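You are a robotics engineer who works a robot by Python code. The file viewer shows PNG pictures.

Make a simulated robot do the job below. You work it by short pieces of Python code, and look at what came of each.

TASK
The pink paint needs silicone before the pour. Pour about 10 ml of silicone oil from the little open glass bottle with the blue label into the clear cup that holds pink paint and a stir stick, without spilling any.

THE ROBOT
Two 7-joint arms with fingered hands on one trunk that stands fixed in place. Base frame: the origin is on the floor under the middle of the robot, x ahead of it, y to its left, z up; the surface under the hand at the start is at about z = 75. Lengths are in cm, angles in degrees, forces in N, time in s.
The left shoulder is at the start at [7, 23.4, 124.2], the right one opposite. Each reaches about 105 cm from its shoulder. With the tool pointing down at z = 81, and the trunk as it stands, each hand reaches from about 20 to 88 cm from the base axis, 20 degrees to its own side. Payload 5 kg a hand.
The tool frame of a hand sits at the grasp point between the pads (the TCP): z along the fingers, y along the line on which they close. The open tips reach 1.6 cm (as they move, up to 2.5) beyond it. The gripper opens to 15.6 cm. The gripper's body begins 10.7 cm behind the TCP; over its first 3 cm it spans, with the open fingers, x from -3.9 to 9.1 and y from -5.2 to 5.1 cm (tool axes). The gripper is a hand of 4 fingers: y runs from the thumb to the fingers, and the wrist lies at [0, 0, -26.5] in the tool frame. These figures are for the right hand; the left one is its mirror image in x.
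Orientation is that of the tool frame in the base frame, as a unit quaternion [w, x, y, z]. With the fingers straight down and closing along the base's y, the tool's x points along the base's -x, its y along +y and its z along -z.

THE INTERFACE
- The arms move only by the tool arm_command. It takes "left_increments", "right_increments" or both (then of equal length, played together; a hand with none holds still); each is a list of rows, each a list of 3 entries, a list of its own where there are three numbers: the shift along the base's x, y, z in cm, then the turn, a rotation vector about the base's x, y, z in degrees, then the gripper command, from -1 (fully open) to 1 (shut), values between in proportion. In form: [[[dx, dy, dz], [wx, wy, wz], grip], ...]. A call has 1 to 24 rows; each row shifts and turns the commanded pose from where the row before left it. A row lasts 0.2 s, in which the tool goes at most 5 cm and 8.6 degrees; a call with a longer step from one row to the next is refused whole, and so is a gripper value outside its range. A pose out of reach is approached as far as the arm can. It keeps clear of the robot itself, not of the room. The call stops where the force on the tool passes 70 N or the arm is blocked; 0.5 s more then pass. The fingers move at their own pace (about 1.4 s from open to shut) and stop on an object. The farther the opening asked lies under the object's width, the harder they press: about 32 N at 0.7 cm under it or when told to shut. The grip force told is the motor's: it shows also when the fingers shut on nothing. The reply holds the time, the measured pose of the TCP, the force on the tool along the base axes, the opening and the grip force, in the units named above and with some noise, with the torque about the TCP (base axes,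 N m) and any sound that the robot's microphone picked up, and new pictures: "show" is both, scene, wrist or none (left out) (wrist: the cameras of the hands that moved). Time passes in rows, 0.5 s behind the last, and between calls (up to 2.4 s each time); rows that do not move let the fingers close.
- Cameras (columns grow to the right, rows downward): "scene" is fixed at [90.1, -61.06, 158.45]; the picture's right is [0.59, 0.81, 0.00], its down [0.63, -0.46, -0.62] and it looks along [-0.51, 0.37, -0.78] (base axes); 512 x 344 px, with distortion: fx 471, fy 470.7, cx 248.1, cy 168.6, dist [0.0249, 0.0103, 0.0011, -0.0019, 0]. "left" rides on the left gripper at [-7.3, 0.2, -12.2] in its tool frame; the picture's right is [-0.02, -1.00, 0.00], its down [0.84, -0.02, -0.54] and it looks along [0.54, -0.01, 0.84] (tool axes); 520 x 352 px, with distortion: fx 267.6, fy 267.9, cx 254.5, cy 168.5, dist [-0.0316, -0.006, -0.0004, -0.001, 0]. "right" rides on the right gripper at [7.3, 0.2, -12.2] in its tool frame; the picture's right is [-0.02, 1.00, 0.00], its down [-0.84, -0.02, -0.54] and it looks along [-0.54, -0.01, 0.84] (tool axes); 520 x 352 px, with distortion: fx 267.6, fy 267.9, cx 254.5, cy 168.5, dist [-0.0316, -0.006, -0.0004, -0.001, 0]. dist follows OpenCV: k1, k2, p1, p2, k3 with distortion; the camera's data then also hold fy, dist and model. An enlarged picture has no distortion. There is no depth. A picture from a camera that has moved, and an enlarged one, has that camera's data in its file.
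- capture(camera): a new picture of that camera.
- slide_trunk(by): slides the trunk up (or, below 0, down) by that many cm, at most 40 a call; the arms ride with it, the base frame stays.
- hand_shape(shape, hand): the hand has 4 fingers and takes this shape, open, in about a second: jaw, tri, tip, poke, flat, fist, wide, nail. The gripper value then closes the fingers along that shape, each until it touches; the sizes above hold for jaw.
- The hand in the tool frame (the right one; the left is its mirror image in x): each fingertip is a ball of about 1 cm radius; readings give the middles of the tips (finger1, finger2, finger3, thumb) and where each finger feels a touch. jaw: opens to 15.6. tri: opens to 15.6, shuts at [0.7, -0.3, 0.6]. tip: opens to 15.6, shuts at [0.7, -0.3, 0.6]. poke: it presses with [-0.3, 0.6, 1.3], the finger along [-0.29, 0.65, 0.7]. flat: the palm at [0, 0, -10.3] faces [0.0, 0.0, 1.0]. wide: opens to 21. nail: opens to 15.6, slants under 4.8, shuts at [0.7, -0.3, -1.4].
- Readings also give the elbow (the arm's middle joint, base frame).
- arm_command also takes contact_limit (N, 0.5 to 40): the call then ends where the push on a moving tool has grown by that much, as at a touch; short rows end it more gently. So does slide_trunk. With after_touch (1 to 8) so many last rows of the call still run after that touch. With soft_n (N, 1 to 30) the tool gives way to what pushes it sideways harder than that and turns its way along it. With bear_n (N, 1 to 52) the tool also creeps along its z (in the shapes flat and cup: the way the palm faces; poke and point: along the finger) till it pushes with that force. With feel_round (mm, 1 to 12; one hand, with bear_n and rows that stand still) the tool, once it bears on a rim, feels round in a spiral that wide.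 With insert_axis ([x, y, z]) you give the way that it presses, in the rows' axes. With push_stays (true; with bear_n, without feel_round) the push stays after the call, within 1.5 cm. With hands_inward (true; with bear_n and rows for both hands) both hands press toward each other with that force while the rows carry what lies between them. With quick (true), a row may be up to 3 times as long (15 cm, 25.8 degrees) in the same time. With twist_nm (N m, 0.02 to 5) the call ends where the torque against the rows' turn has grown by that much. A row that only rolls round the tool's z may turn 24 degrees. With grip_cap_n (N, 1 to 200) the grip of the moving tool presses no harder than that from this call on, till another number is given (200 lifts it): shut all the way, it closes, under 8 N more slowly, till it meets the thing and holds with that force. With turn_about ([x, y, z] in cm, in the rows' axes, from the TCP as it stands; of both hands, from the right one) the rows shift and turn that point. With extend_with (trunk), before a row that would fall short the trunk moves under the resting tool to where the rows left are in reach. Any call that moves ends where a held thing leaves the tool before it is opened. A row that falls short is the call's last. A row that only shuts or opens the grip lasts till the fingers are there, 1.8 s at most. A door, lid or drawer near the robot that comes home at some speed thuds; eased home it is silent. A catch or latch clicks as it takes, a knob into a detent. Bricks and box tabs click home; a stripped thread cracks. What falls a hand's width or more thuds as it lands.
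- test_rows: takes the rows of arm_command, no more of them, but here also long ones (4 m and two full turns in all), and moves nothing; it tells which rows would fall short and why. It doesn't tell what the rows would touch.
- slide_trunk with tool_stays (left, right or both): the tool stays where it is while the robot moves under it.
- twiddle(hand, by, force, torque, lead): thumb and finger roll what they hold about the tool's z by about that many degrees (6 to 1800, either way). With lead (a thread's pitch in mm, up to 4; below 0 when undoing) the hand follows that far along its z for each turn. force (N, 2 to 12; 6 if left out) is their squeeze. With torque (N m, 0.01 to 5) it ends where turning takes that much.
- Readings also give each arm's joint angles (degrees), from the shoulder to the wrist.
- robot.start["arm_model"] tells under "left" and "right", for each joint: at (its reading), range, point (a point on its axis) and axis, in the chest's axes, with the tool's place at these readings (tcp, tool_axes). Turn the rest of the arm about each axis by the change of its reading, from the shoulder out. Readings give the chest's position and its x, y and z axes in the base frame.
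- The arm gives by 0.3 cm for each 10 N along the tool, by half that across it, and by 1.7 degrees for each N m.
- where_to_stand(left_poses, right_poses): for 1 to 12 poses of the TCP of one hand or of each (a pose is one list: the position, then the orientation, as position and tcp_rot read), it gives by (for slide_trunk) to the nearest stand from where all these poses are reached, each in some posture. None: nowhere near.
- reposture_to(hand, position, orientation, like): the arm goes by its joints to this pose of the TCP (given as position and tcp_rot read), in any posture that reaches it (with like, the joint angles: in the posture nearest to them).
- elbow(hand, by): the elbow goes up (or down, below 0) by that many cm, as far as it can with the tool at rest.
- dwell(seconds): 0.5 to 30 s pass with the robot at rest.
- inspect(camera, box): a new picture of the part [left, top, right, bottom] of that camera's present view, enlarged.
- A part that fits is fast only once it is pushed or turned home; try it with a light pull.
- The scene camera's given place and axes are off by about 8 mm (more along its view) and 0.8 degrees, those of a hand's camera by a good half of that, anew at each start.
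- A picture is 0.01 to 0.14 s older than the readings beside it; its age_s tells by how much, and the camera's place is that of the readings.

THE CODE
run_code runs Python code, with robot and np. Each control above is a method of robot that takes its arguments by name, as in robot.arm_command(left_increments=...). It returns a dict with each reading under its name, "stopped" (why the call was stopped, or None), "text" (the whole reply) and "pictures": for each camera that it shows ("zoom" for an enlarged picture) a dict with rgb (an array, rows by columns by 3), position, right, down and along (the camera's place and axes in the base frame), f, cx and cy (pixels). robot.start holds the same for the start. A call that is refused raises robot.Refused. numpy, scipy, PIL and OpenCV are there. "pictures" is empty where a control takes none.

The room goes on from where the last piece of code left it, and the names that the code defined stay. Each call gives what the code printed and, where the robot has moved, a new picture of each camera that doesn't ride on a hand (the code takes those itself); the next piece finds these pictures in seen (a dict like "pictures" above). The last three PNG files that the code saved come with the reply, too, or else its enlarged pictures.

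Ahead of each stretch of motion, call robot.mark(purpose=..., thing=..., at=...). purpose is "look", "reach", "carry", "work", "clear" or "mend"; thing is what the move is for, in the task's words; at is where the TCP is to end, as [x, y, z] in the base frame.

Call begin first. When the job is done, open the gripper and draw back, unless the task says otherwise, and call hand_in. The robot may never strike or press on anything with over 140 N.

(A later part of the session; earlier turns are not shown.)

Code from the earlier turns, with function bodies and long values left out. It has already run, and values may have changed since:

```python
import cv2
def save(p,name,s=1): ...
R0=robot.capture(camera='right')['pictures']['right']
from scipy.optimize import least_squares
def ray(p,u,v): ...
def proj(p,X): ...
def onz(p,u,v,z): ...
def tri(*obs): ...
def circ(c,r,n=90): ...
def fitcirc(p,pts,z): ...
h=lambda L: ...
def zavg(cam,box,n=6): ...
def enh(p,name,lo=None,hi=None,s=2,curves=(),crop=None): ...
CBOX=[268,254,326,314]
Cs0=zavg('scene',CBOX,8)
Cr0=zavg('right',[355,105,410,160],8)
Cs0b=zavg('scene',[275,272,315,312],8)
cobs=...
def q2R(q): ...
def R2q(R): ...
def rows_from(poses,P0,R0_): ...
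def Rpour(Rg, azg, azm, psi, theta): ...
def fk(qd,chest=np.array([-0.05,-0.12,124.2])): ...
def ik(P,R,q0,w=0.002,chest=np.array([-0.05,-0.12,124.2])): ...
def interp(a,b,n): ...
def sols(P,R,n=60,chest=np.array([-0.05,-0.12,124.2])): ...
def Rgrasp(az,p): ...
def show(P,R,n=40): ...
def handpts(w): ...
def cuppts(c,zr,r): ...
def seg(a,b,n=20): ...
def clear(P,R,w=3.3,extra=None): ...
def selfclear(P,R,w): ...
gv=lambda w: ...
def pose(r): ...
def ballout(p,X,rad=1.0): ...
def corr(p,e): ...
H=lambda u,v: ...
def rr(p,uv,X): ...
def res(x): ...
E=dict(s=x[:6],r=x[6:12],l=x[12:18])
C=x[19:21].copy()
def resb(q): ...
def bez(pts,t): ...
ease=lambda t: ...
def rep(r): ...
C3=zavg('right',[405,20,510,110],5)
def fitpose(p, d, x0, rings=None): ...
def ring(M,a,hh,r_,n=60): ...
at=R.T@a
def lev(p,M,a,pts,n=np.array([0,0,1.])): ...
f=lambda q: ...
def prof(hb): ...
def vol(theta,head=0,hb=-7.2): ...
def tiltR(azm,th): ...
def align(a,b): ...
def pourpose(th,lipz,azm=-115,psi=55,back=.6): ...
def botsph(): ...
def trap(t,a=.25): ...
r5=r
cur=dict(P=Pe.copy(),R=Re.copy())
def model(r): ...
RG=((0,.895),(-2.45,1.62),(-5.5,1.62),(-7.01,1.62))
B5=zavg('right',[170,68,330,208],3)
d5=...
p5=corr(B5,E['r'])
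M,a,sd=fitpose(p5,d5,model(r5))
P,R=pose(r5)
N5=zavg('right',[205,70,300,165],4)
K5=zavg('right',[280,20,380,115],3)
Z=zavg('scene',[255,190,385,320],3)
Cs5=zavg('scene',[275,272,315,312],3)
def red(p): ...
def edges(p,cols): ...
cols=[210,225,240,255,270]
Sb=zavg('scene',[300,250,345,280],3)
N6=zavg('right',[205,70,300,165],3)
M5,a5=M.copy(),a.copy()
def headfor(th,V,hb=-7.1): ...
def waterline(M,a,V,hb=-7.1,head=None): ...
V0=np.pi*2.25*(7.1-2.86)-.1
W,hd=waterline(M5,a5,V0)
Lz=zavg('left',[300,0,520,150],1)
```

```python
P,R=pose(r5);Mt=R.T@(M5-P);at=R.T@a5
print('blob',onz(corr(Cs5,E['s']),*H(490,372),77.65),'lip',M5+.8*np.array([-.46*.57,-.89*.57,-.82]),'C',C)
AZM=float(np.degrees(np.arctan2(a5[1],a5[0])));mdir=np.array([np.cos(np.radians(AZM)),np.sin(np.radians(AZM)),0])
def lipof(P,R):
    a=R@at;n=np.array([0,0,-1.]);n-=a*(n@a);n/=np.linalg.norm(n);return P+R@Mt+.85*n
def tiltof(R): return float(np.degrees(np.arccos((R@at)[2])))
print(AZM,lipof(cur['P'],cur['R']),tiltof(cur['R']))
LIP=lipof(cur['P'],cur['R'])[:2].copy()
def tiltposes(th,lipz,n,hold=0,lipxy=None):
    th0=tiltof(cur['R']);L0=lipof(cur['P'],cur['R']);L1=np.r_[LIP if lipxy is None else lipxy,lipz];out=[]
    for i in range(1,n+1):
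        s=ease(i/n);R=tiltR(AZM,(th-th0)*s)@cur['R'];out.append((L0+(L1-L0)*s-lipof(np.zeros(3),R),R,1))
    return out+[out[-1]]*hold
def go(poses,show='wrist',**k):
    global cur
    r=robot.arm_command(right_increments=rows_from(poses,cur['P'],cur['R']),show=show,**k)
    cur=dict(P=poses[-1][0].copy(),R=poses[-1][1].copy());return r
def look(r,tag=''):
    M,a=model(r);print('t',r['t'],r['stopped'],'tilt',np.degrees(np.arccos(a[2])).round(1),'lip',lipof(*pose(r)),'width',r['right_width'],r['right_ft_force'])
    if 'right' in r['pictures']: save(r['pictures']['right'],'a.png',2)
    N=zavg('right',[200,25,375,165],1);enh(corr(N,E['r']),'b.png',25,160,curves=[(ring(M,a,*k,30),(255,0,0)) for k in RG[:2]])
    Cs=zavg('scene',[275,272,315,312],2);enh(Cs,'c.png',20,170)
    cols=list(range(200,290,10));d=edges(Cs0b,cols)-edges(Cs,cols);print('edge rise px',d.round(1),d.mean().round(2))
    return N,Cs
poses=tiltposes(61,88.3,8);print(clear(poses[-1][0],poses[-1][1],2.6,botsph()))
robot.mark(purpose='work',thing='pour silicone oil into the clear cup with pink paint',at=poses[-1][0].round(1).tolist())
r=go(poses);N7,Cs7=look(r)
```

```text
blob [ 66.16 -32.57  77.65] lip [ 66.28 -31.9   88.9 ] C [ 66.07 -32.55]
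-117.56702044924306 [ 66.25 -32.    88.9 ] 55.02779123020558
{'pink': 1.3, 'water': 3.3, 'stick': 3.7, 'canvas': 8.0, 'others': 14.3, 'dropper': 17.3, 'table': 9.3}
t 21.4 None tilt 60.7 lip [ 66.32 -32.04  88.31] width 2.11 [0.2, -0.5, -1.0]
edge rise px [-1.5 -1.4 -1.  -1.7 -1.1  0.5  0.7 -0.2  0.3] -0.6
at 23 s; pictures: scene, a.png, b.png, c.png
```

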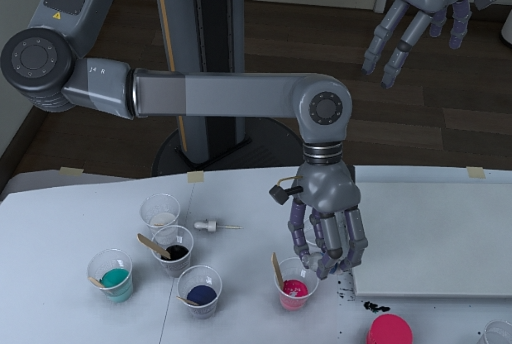

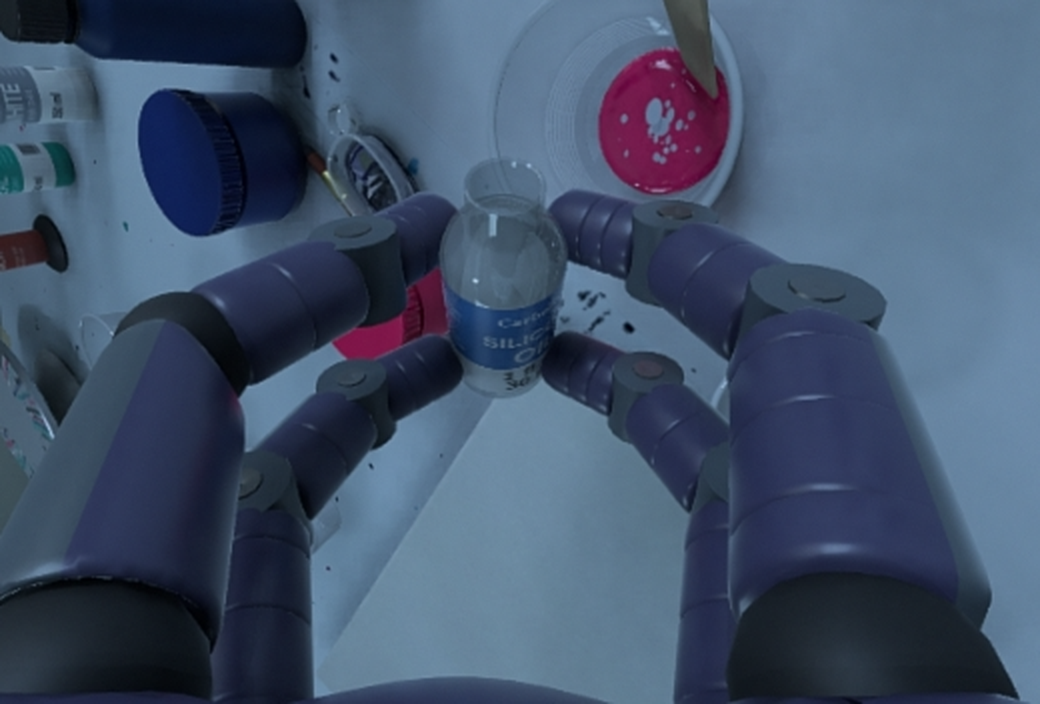

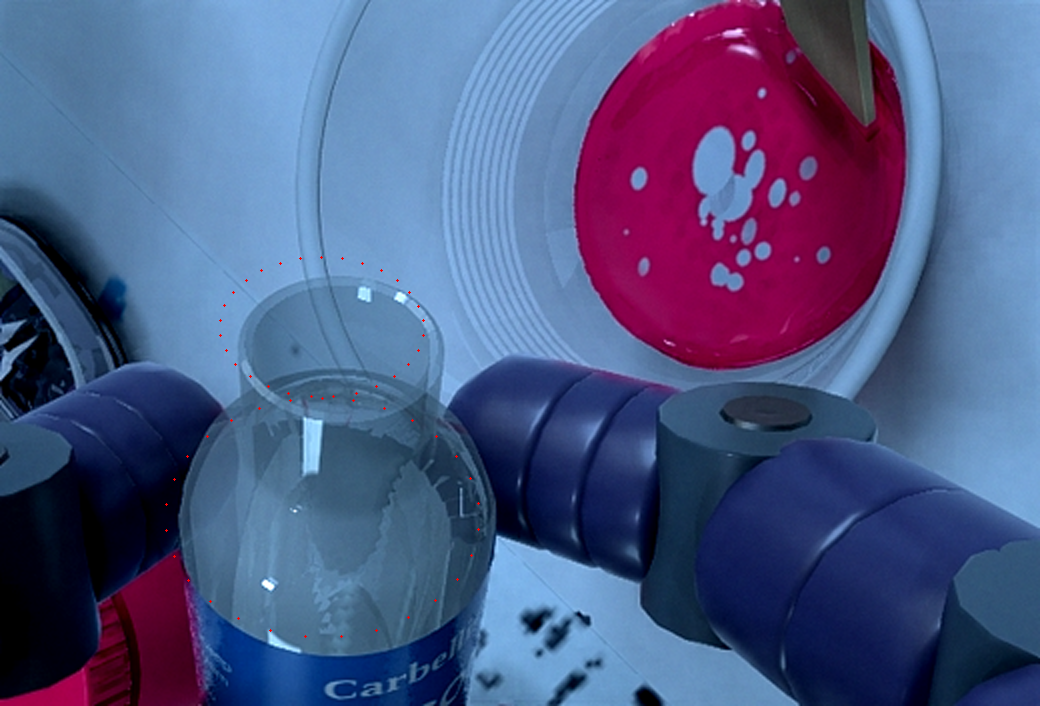

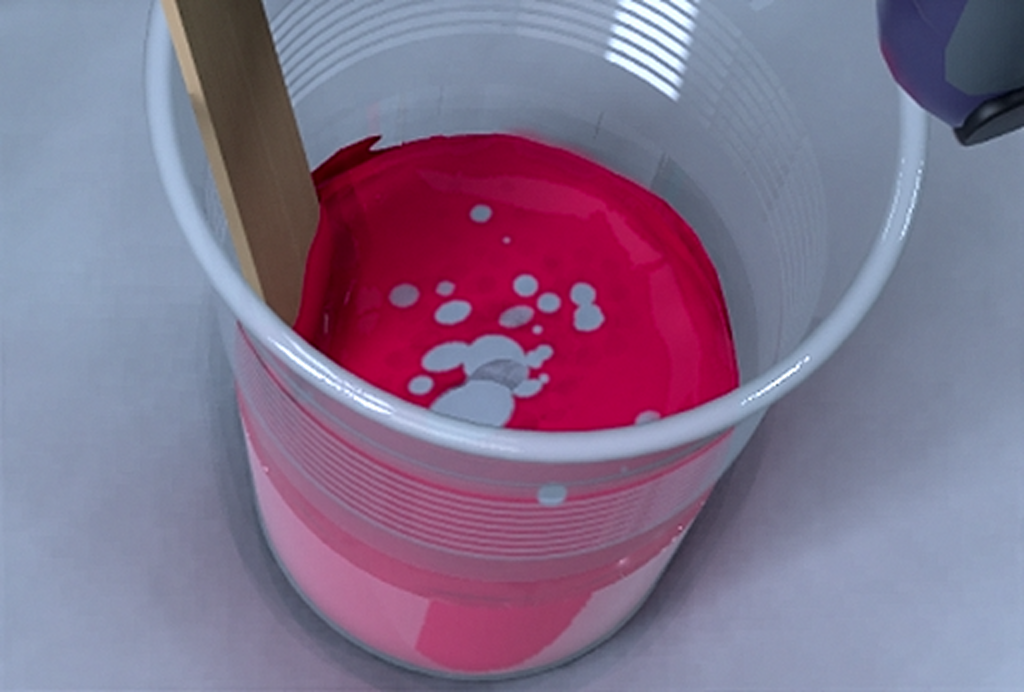

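```python
poses=tiltposes(69,87.5,10);print(clear(poses[-1][0],poses[-1][1],2.6,botsph()))
robot.mark(purpose='work',thing='pour silicone oil into the clear cup with pink paint',at=poses[-1][0].round(1).tolist())
r=go(poses);N8,Cs8=look(r)
```

```text
{'pink': 1.1, 'water': 3.2, 'stick': 3.7, 'canvas': 7.9, 'others': 14.1, 'dropper': 16.9, 'table': 9.4}
t 24.8 None tilt 69.0 lip [ 66.38 -31.97  87.43] width 2.11 [-0.2, -0.1, -2.1]
edge rise px [-1.5 -1.4 -1.1 -1.7 -1.1  0.5  0.7 -0.2  0.4] -0.61
at 26 s; pictures: scene, a.png, b.png, c.png
```

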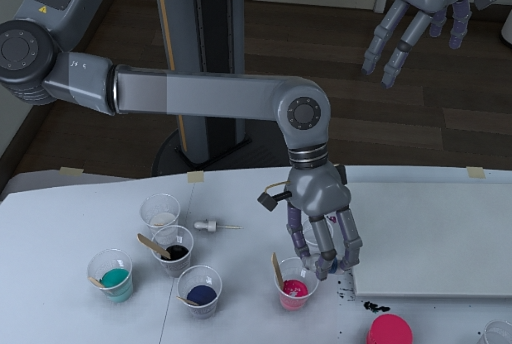

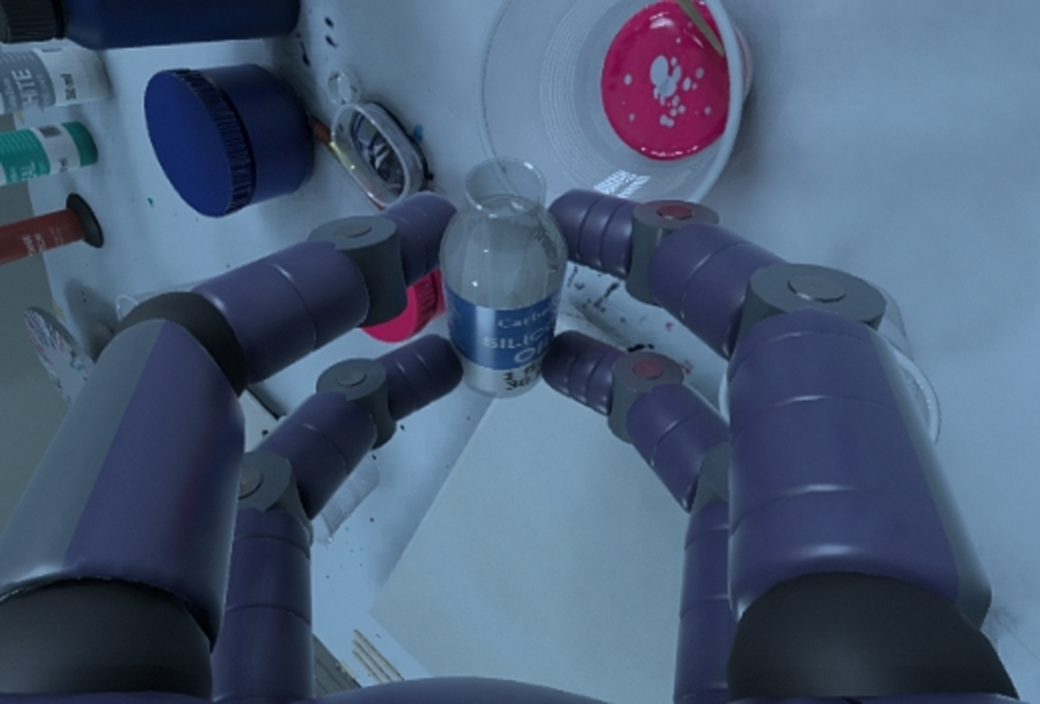

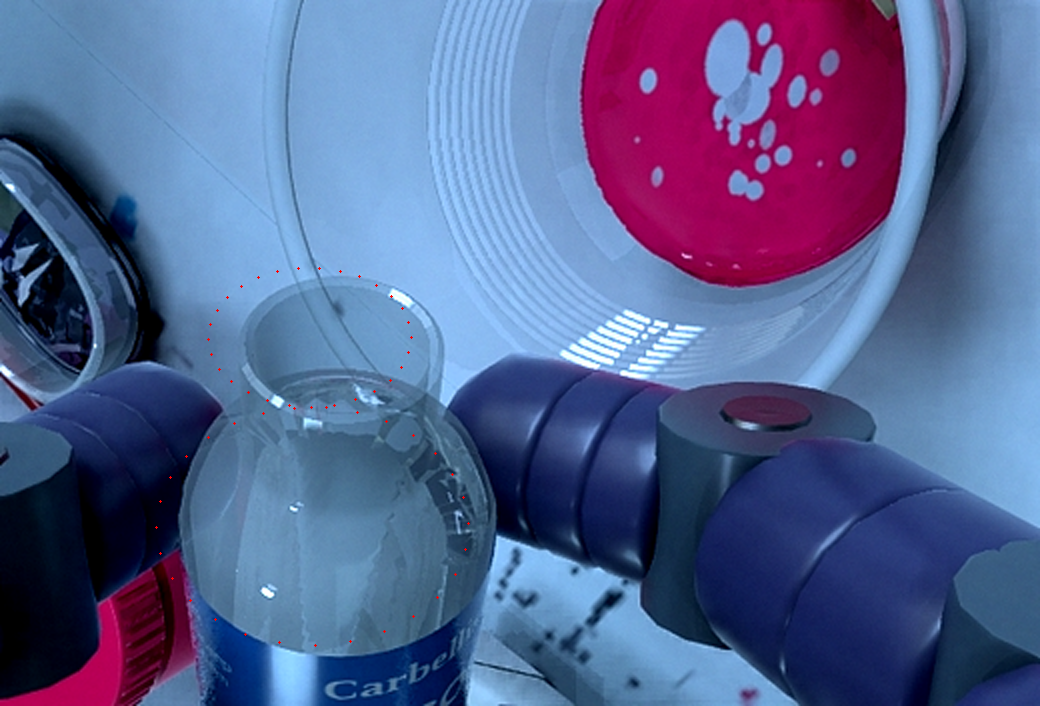

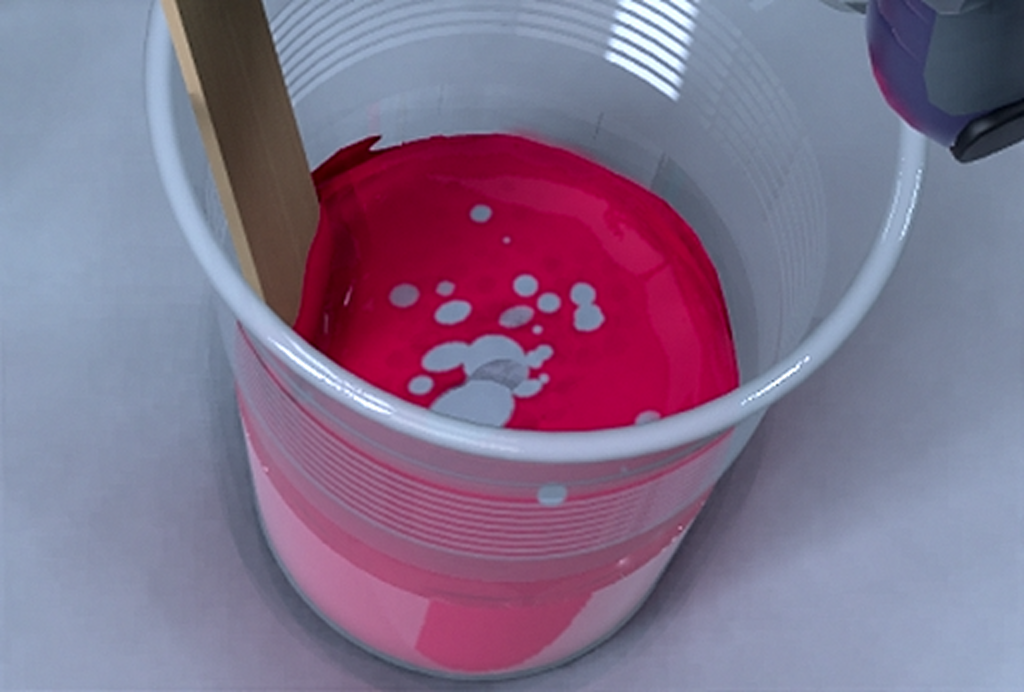

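```python
Pa,Ra=pose(robot.start);Ac=Ra.T@np.c_[R0['right'],R0['down'],R0['along']];pc=Ra.T@(R0['position']-Pa)
Ac0=np.array([[-0.02,1,0],[-0.84,-0.02,-0.54],[-0.54,-0.01,0.84]]).T;print(Ac,pc)
def toolfrom(p):
    R=np.c_[p['right'],p['down'],p['along']]@Ac.T;U,_,Vt=np.linalg.svd(R);R=U@Vt;return p['position']-R@pc,R
P,R=toolfrom(B5);Mt=R.T@(M5-P);at=R.T@a5;print(Mt,at,'cmd tilt',tiltof(cur['R']))
def neck(name='a.png',V=None):
    N=zavg('right',[215,70,290,150],3);P,R=toolfrom(N);M,a=P+R@Mt,R@at
    W,hd=waterline(M,a,V or V0);print('tilt',tiltof(R),'head',hd,'lip',lipof(P,R))
    enh(corr(N,E['r']),name,45,165,curves=[(W,(255,255,0)),(ring(M,a,0,.895,30),(255,0,0)),(lipof(P,R),(0,255,0))]);return N,M,a,W
N,M,a,W=neck()
Sb=zavg('scene',[298,250,335,278],3);enh(corr(Sb,E['s']),'b.png',50,160,curves=[(W,(255,255,0)),(ring(M,a,0,.895),(255,0,0))])
```

```text
[[-0.03 -0.84 -0.54]
 [ 1.   -0.02 -0.01]
 [-0.   -0.54  0.84]] [  7.15   0.15 -12.13]
[ 3.7   0.42 -0.98] [ 0.91  0.04 -0.42] cmd tilt 68.90514615831383
tilt 68.7890816605837 head -0.13314697313856003 lip [ 66.11 -31.86  87.4 ]
at 27 s; pictures: a.png, b.png
```

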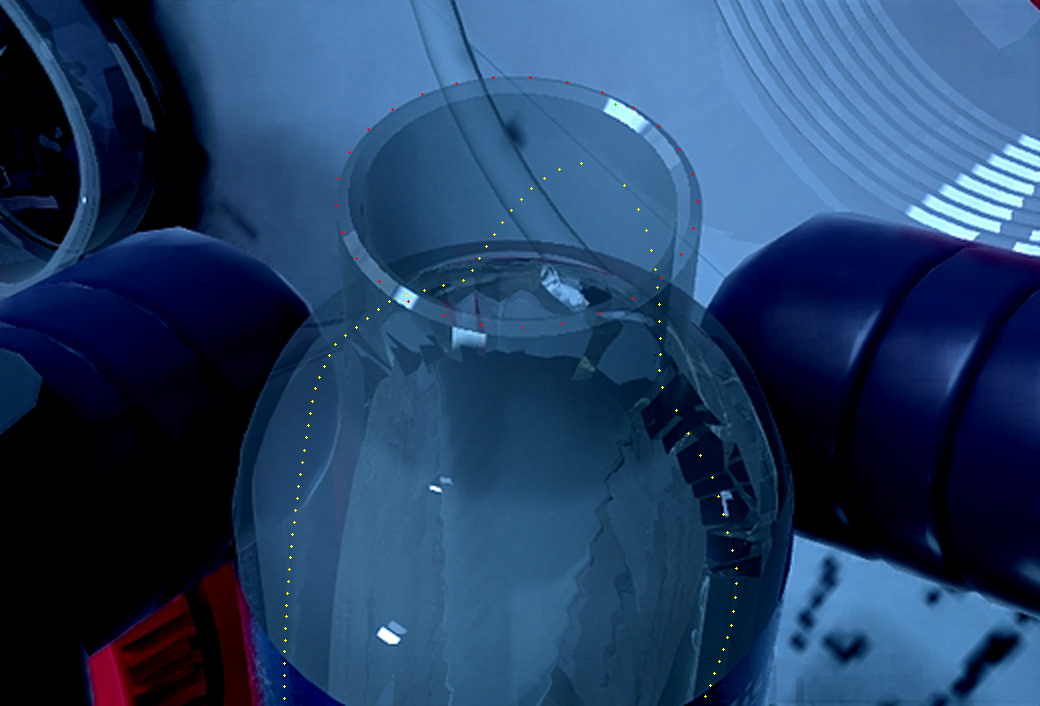

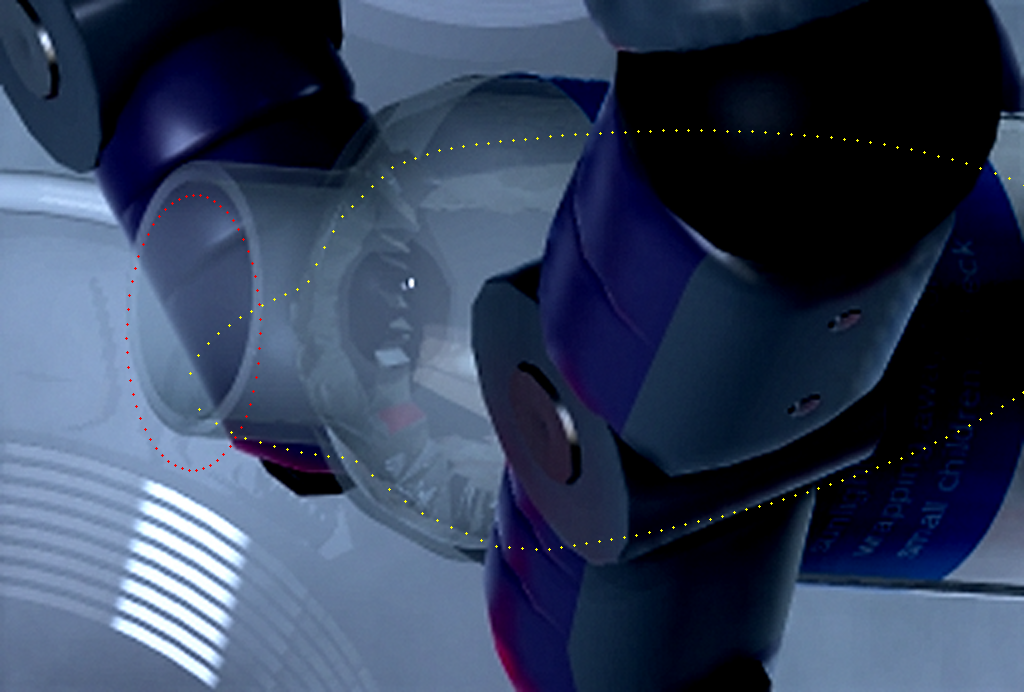

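```python
LIP=C+0.0*mdir[:2]
poses=tiltposes(77,87.1,10);print(clear(poses[-1][0],poses[-1][1],2.6,botsph()),[round(V0-vol(t,0,-7.1),1) for t in (75,77,79,81,83,85)])
robot.mark(purpose='work',thing='pour silicone oil into the clear cup with pink paint',at=poses[-1][0].round(1).tolist())
r=go(poses)
def look(r):
    print('t',r['t'],r['stopped'],'width',r['right_width'],r['right_ft_force'])
    N=zavg('right',[200,0,385,150],1);P,R=toolfrom(N);M,a=P+R@Mt,R@at;print('tilt',round(tiltof(R),1),'lip',lipof(P,R))
    enh(corr(N,E['r']),'a.png',25,165,curves=[(ring(M,a,*k,20),(255,0,0)) for k in RG[:1]])
    S=zavg('scene',[272,245,335,312],1);enh(S,'b.png',20,170)
    Cs=zavg('scene',[275,272,315,312],1);enh(Cs,'c.png',20,170)
    cols=list(range(200,290,10));d=edges(Cs0b,cols)-edges(Cs,cols);print('edge rise px',d.round(1),d.mean().round(2))
    return N,S,Cs
K9=look(r)
```

```text
{'pink': 1.1, 'water': 3.6, 'stick': 2.9, 'canvas': 8.5, 'others': 13.2, 'dropper': 16.3, 'table': 9.9} [4.5, 6.9, 9.5, 12.1, 14.6, 17.1]
t 29.2 None width 2.11 [0.1, 1.3, -0.1]
tilt 76.8 lip [ 65.94 -32.76  87.08]
edge rise px [-1.5 -1.4 -1.  -1.7 -1.1  0.4  0.7 -0.2  0.3] -0.61
at 31 s; pictures: scene, a.png, b.png, c.png
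```

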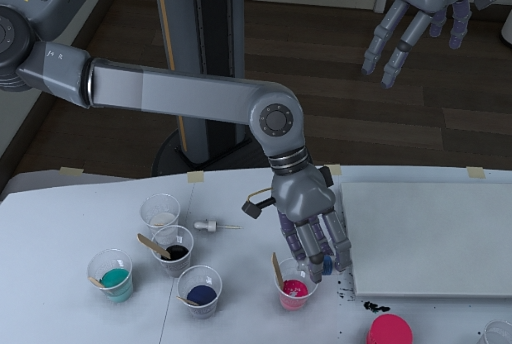

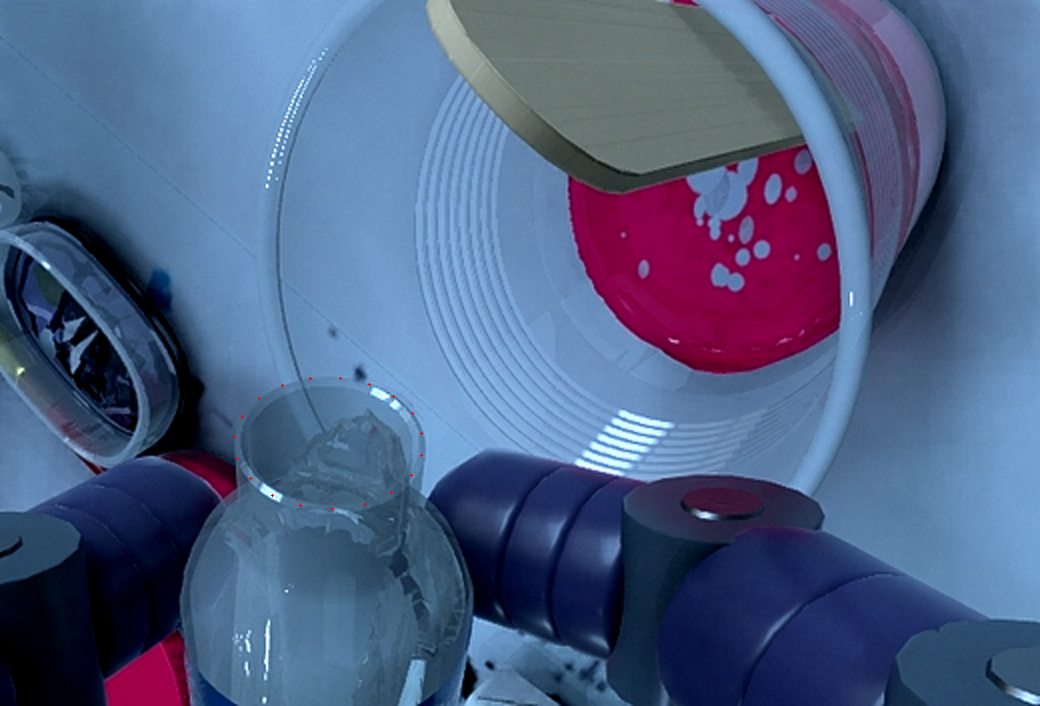

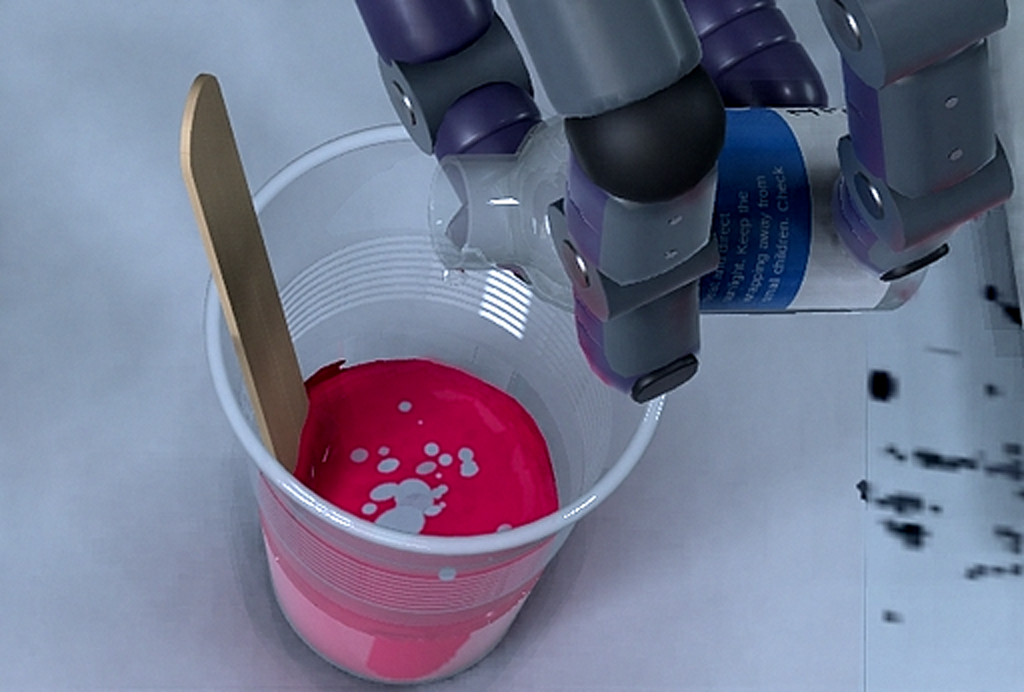

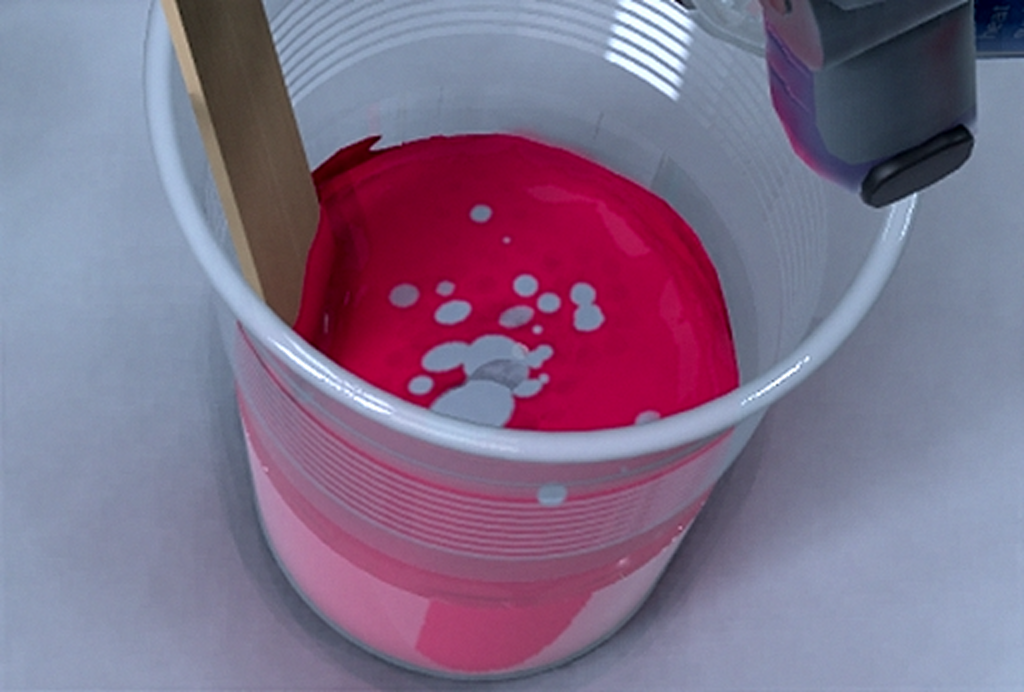

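```python
r=robot.dwell(seconds=2);K10=look(r)
```

```text
t 35.3 None width 2.11 [0.0, -0.2, -0.4]
tilt 76.7 lip [ 65.92 -32.74  87.07]
edge rise px [-1.5 -1.4 -1.1 -1.7 -1.1  0.4  0.7 -0.2  0.4] -0.61
at 37 s; pictures: scene, a.png, b.png, c.png
```

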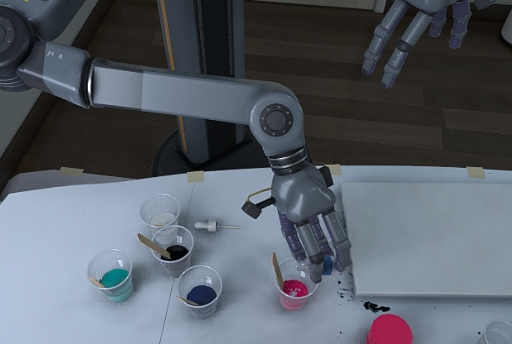

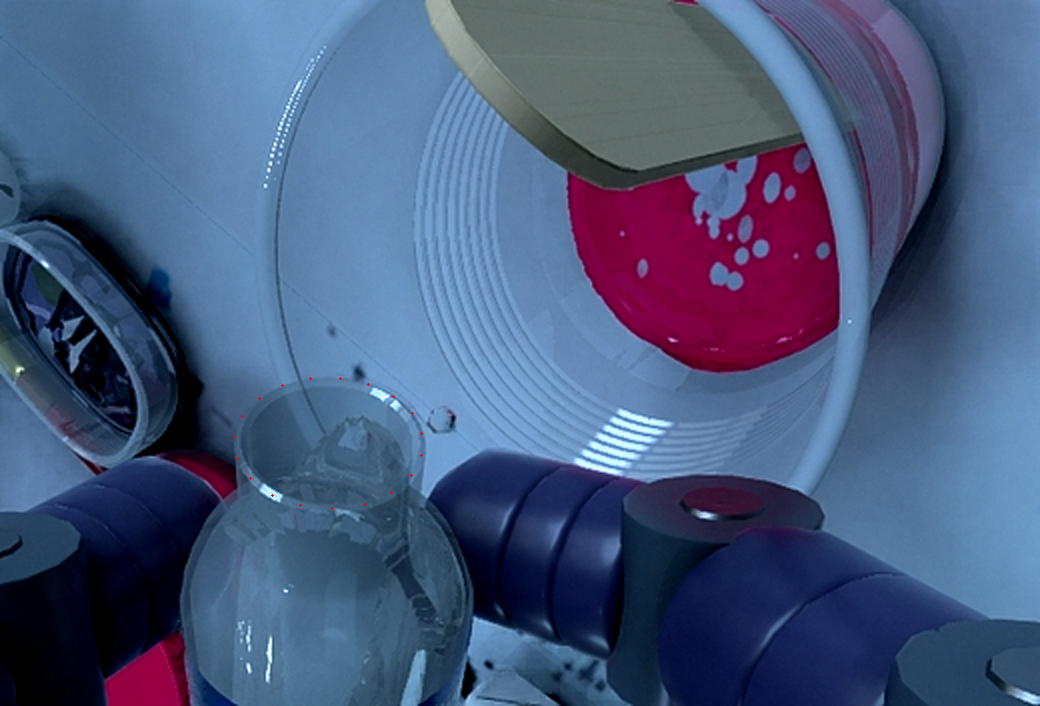

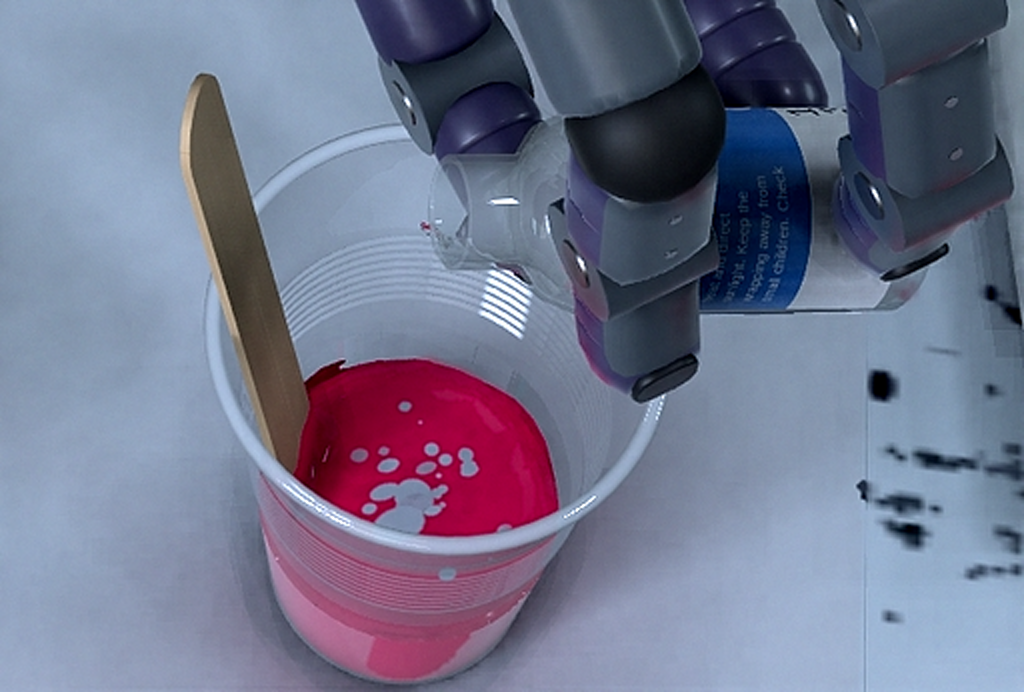

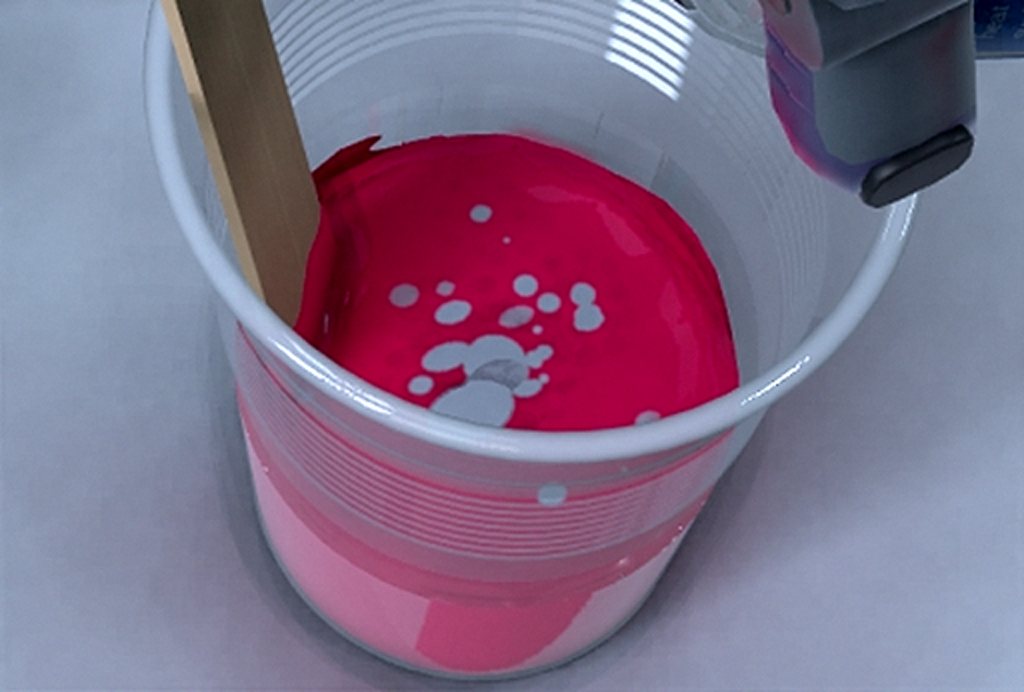

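```python
print({k:v for k,v in r.items() if 'force' in k});F77=r.get('right_mean force')
poses=tiltposes(81,87.0,6);print(clear(poses[-1][0],poses[-1][1],2.6,botsph()))
r=go(poses);K11=look(r)
```

```text
{'left_ft_force': [0.3, 0.3, 0.1], 'left_mean force': [0.02, -0.15, -0.07], 'left_grip_force': 0.0, 'right_ft_force': [0.0, -0.2, -0.4], 'right_mean force': [-0.08, -0.11, -0.78], 'right_grip_force': 8.8}
{'pink': 1.1, 'water': 3.8, 'stick': 2.9, 'canvas': 8.8, 'others': 12.5, 'dropper': 16.1, 'table': 10.0}
t 39.5 None width 2.11 [0.4, 0.3, -1.8]
tilt 80.7 lip [ 66.03 -32.79  86.99]
edge rise px [ 2.2  1.8  0.1 -1.6 -1.4  0.4  0.7 -0.1  0.6] 0.29
at 41 s; pictures: scene, a.png, b.png, c.png
```

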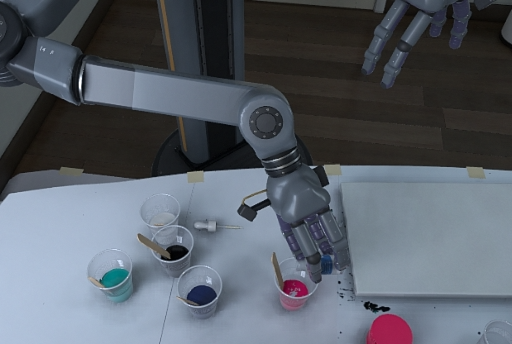

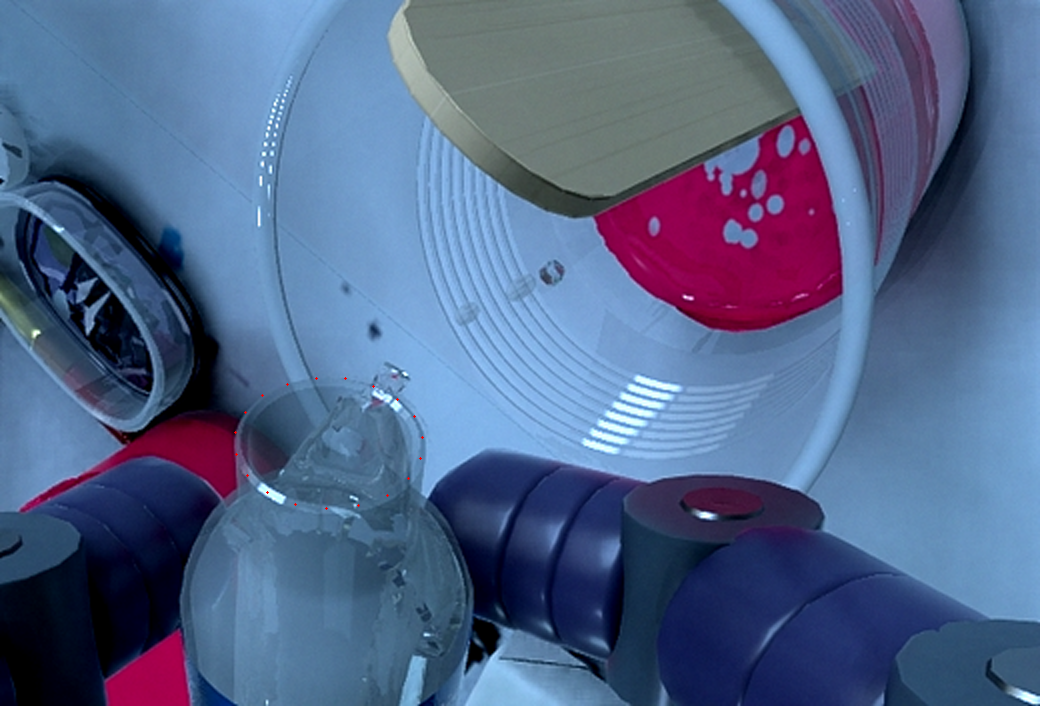

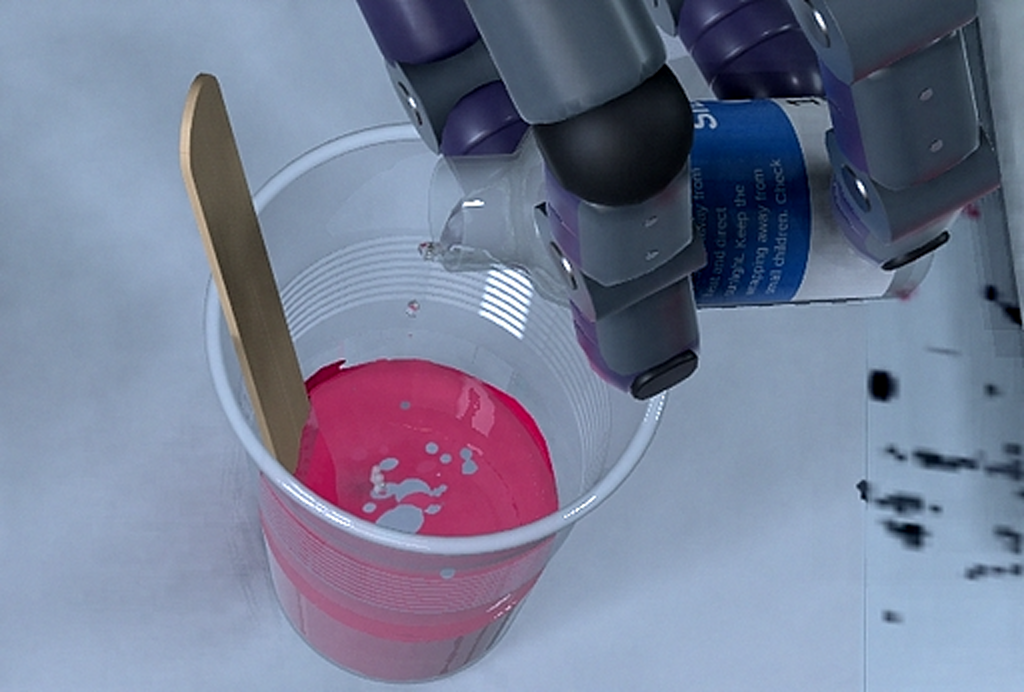

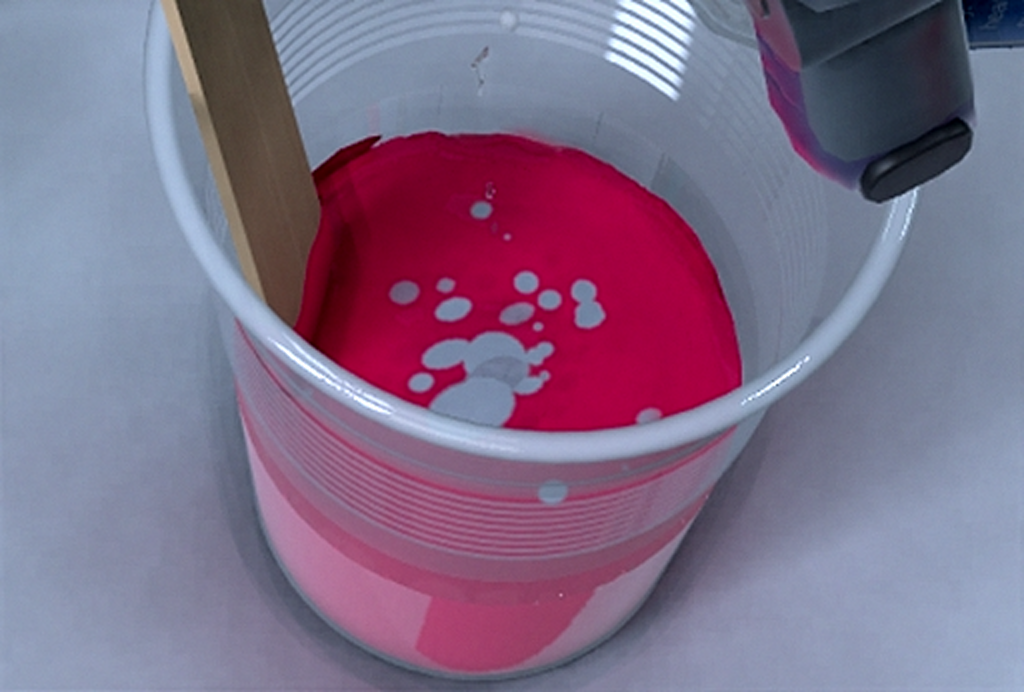

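```python
SP=[(481,213),(404,294),(444,288),(453,312),(525,285),(549,301),(421,385),(585,305)]
def grey(p):
    a=p['f32'];return np.clip((a[...,1]/(a[...,0]+1)-.15)/.8,0,1).astype(np.float32)
def spotshift(p,ref=Cs8):
    g0=cv2.resize(grey(ref),None,fx=4,fy=4,interpolation=cv2.INTER_CUBIC);g=cv2.resize(grey(p),None,fx=4,fy=4,interpolation=cv2.INTER_CUBIC)
    u0,u1,v0,v1=2*385,2*612,2*265,2*335
    T=g0[v0:v1,u0:u1];m=cv2.matchTemplate(g[v0-90:v1+12,u0-24:u1+24],T,cv2.TM_CCOEFF_NORMED)
    j,i=np.unravel_index(m.argmax(),m.shape)
    dj=0 if j in(0,m.shape[0]-1) else .5*(m[j-1,i]-m[j+1,i])/(m[j-1,i]-2*m[j,i]+m[j+1,i])
    return (i-24)/4,(90-j-dj)/4,float(m.max())
pS=corr(Cs8,E['s']);X=onz(pS,*H(500,300),77.6);dv=(proj(pS,X)-proj(pS,X+[0,0,1]))[0];print('px per cm',dv)
pC=corr(C3,E['r']);pts=[(266,270),(300,225),(400,192),(500,196),(600,218),(700,262),(795,375),(330,362),(430,412),(520,437),(650,448),(740,432)]
pts2=cobs['s'][1]['paint'];pC0=corr(Cs0,E['s']);pR0=corr(Cr0,E['r'])
s=least_squares(lambda q:[np.hypot(*(onz(p,*H(*uv),q[0])[:2]-q[2+2*k:4+2*k]))-q[1] for k,(p,ps) in enumerate(((pC,pts),(pC0,pts2),(pR0,cobs['r'][1]['paint']))) for uv in ps]+list(.3*(q[2:]-np.tile(C,3))),[77.6,2.6,*C,*C,*C]);print('paint',s.x,np.std(s.fun))
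ZP,RP=s.x[:2]
def ml(px): dz=px/dv[1];return (np.pi*(RP+.07*dz)**2-.3)*dz
for nm,p in (('t20',Cs5),('t23',Cs7),('t31',K9[2]),('t37',K10[2]),('t41',K11[2])):
    s_=spotshift(p);print(nm,np.round(s_,2),round(ml(s_[1]),1))
Cs=zavg('scene',[275,272,315,312],1);s_=spotshift(Cs);print('now',np.round(s_,2),round(ml(s_[1]),1));enh(Cs,'a.png',20,170)
```

```text
px per cm [-3.68 20.64]
paint [ 77.76   2.6   66.12 -32.7   66.11 -32.58  66.09 -32.55] 0.025540079218085893
t20 [ 0. -0.  1.] -0.0
t23 [ 0. -0.  1.] -0.0
t31 [ 0. -0.  1.] -0.0
t37 [0. 0. 1.] 0.0
t41 [0.25 1.51 1.  ] 1.5
now [0.25 1.51 1.  ] 1.5
at 44 s; pictures: a.png
```

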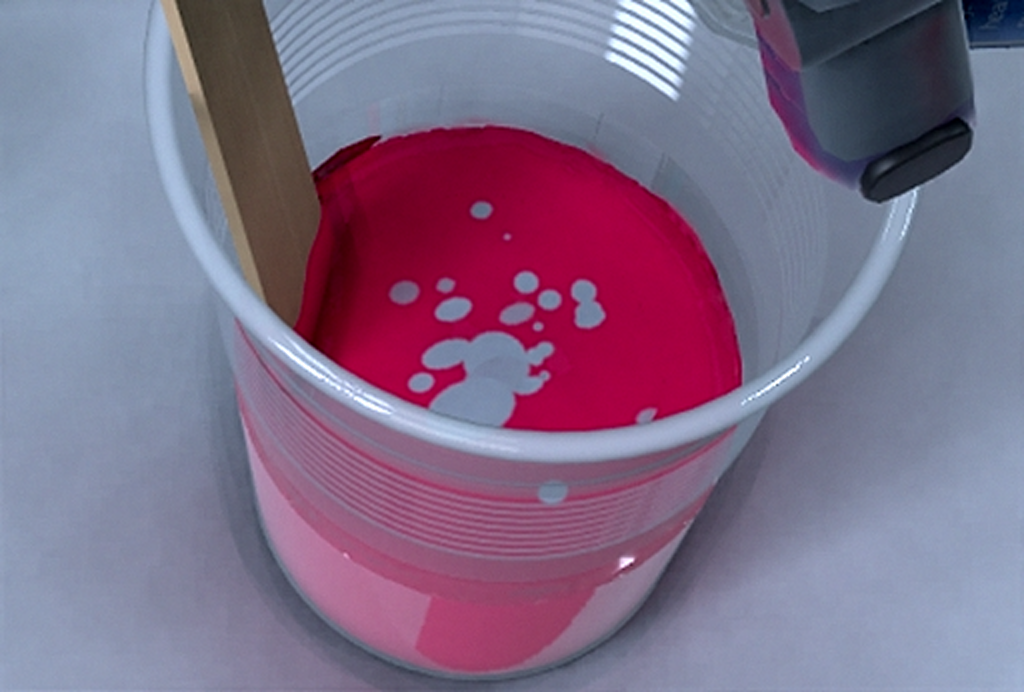

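```python
CS=np.array([66.11,-32.58])
def conez(p,uv,far=True,k=.11):
    o,d=ray(p,*uv);zs=np.linspace(76.5,80,701);X=o+d*((zs-o[2])/d[2])[:,None]
    f=np.hypot(*(X[:,:2]-CS).T)-(2.6+k*(zs-77.76));i=np.where(np.diff(np.sign(f))!=0)[0]
    return zs[i[0]] if len(i) else np.nan
COLS=list(range(196,306,4))
def edgez(p):
    m=red(p);out=[];pc=corr(p,E['s'])
    for c in COLS:
        col=m[:,c-1:c+2].mean(1);ok=np.convolve(col>.2,np.ones(12),'valid')>=12;i=np.argmax(ok)
        out.append(conez(pc,(c,i-1+(.2-col[i-1])/(col[i]-col[i-1]))))
    return np.array(out)
ez0=edgez(Cs0b);ez8=edgez(Cs8);print(np.nanmean(ez0),np.nanmean(ez8))
def dose(p):
    dz=np.nanmean(edgez(p))-np.nanmean(ez8);s_=spotshift(p)
    return round(float(ml(dz*dv[1])),1),round(float(ml(s_[1])),1),round(s_[2],2)
print(dose(K10[2]),dose(K11[2]),dose(Cs))
r=robot.dwell(seconds=1)
def look(r):
    Cs=zavg('scene',[275,272,315,312],1);enh(Cs,'c.png',20,170)
    N=zavg('right',[200,0,385,150],1);P,R=toolfrom(N)
    enh(N,'a.png',25,165);print('t',r['t'],r['stopped'],'width',r['right_width'],'tilt',round(tiltof(R),1),'lip',lipof(P,R),'ml by edge, spots',dose(Cs))
    return N,Cs
K12=look(r)
```

```text
77.77446428571429 77.76071428571431
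(-0.0, 0.0, 1.0) (1.0, 1.5, 1.0) (2.8, 1.5, 1.0)
t 46.9 None width 2.11 tilt 80.7 lip [ 66.03 -32.79  86.97] ml by edge, spots (3.9, 1.5, 0.97)
at 47 s; pictures: scene, c.png, a.png
```

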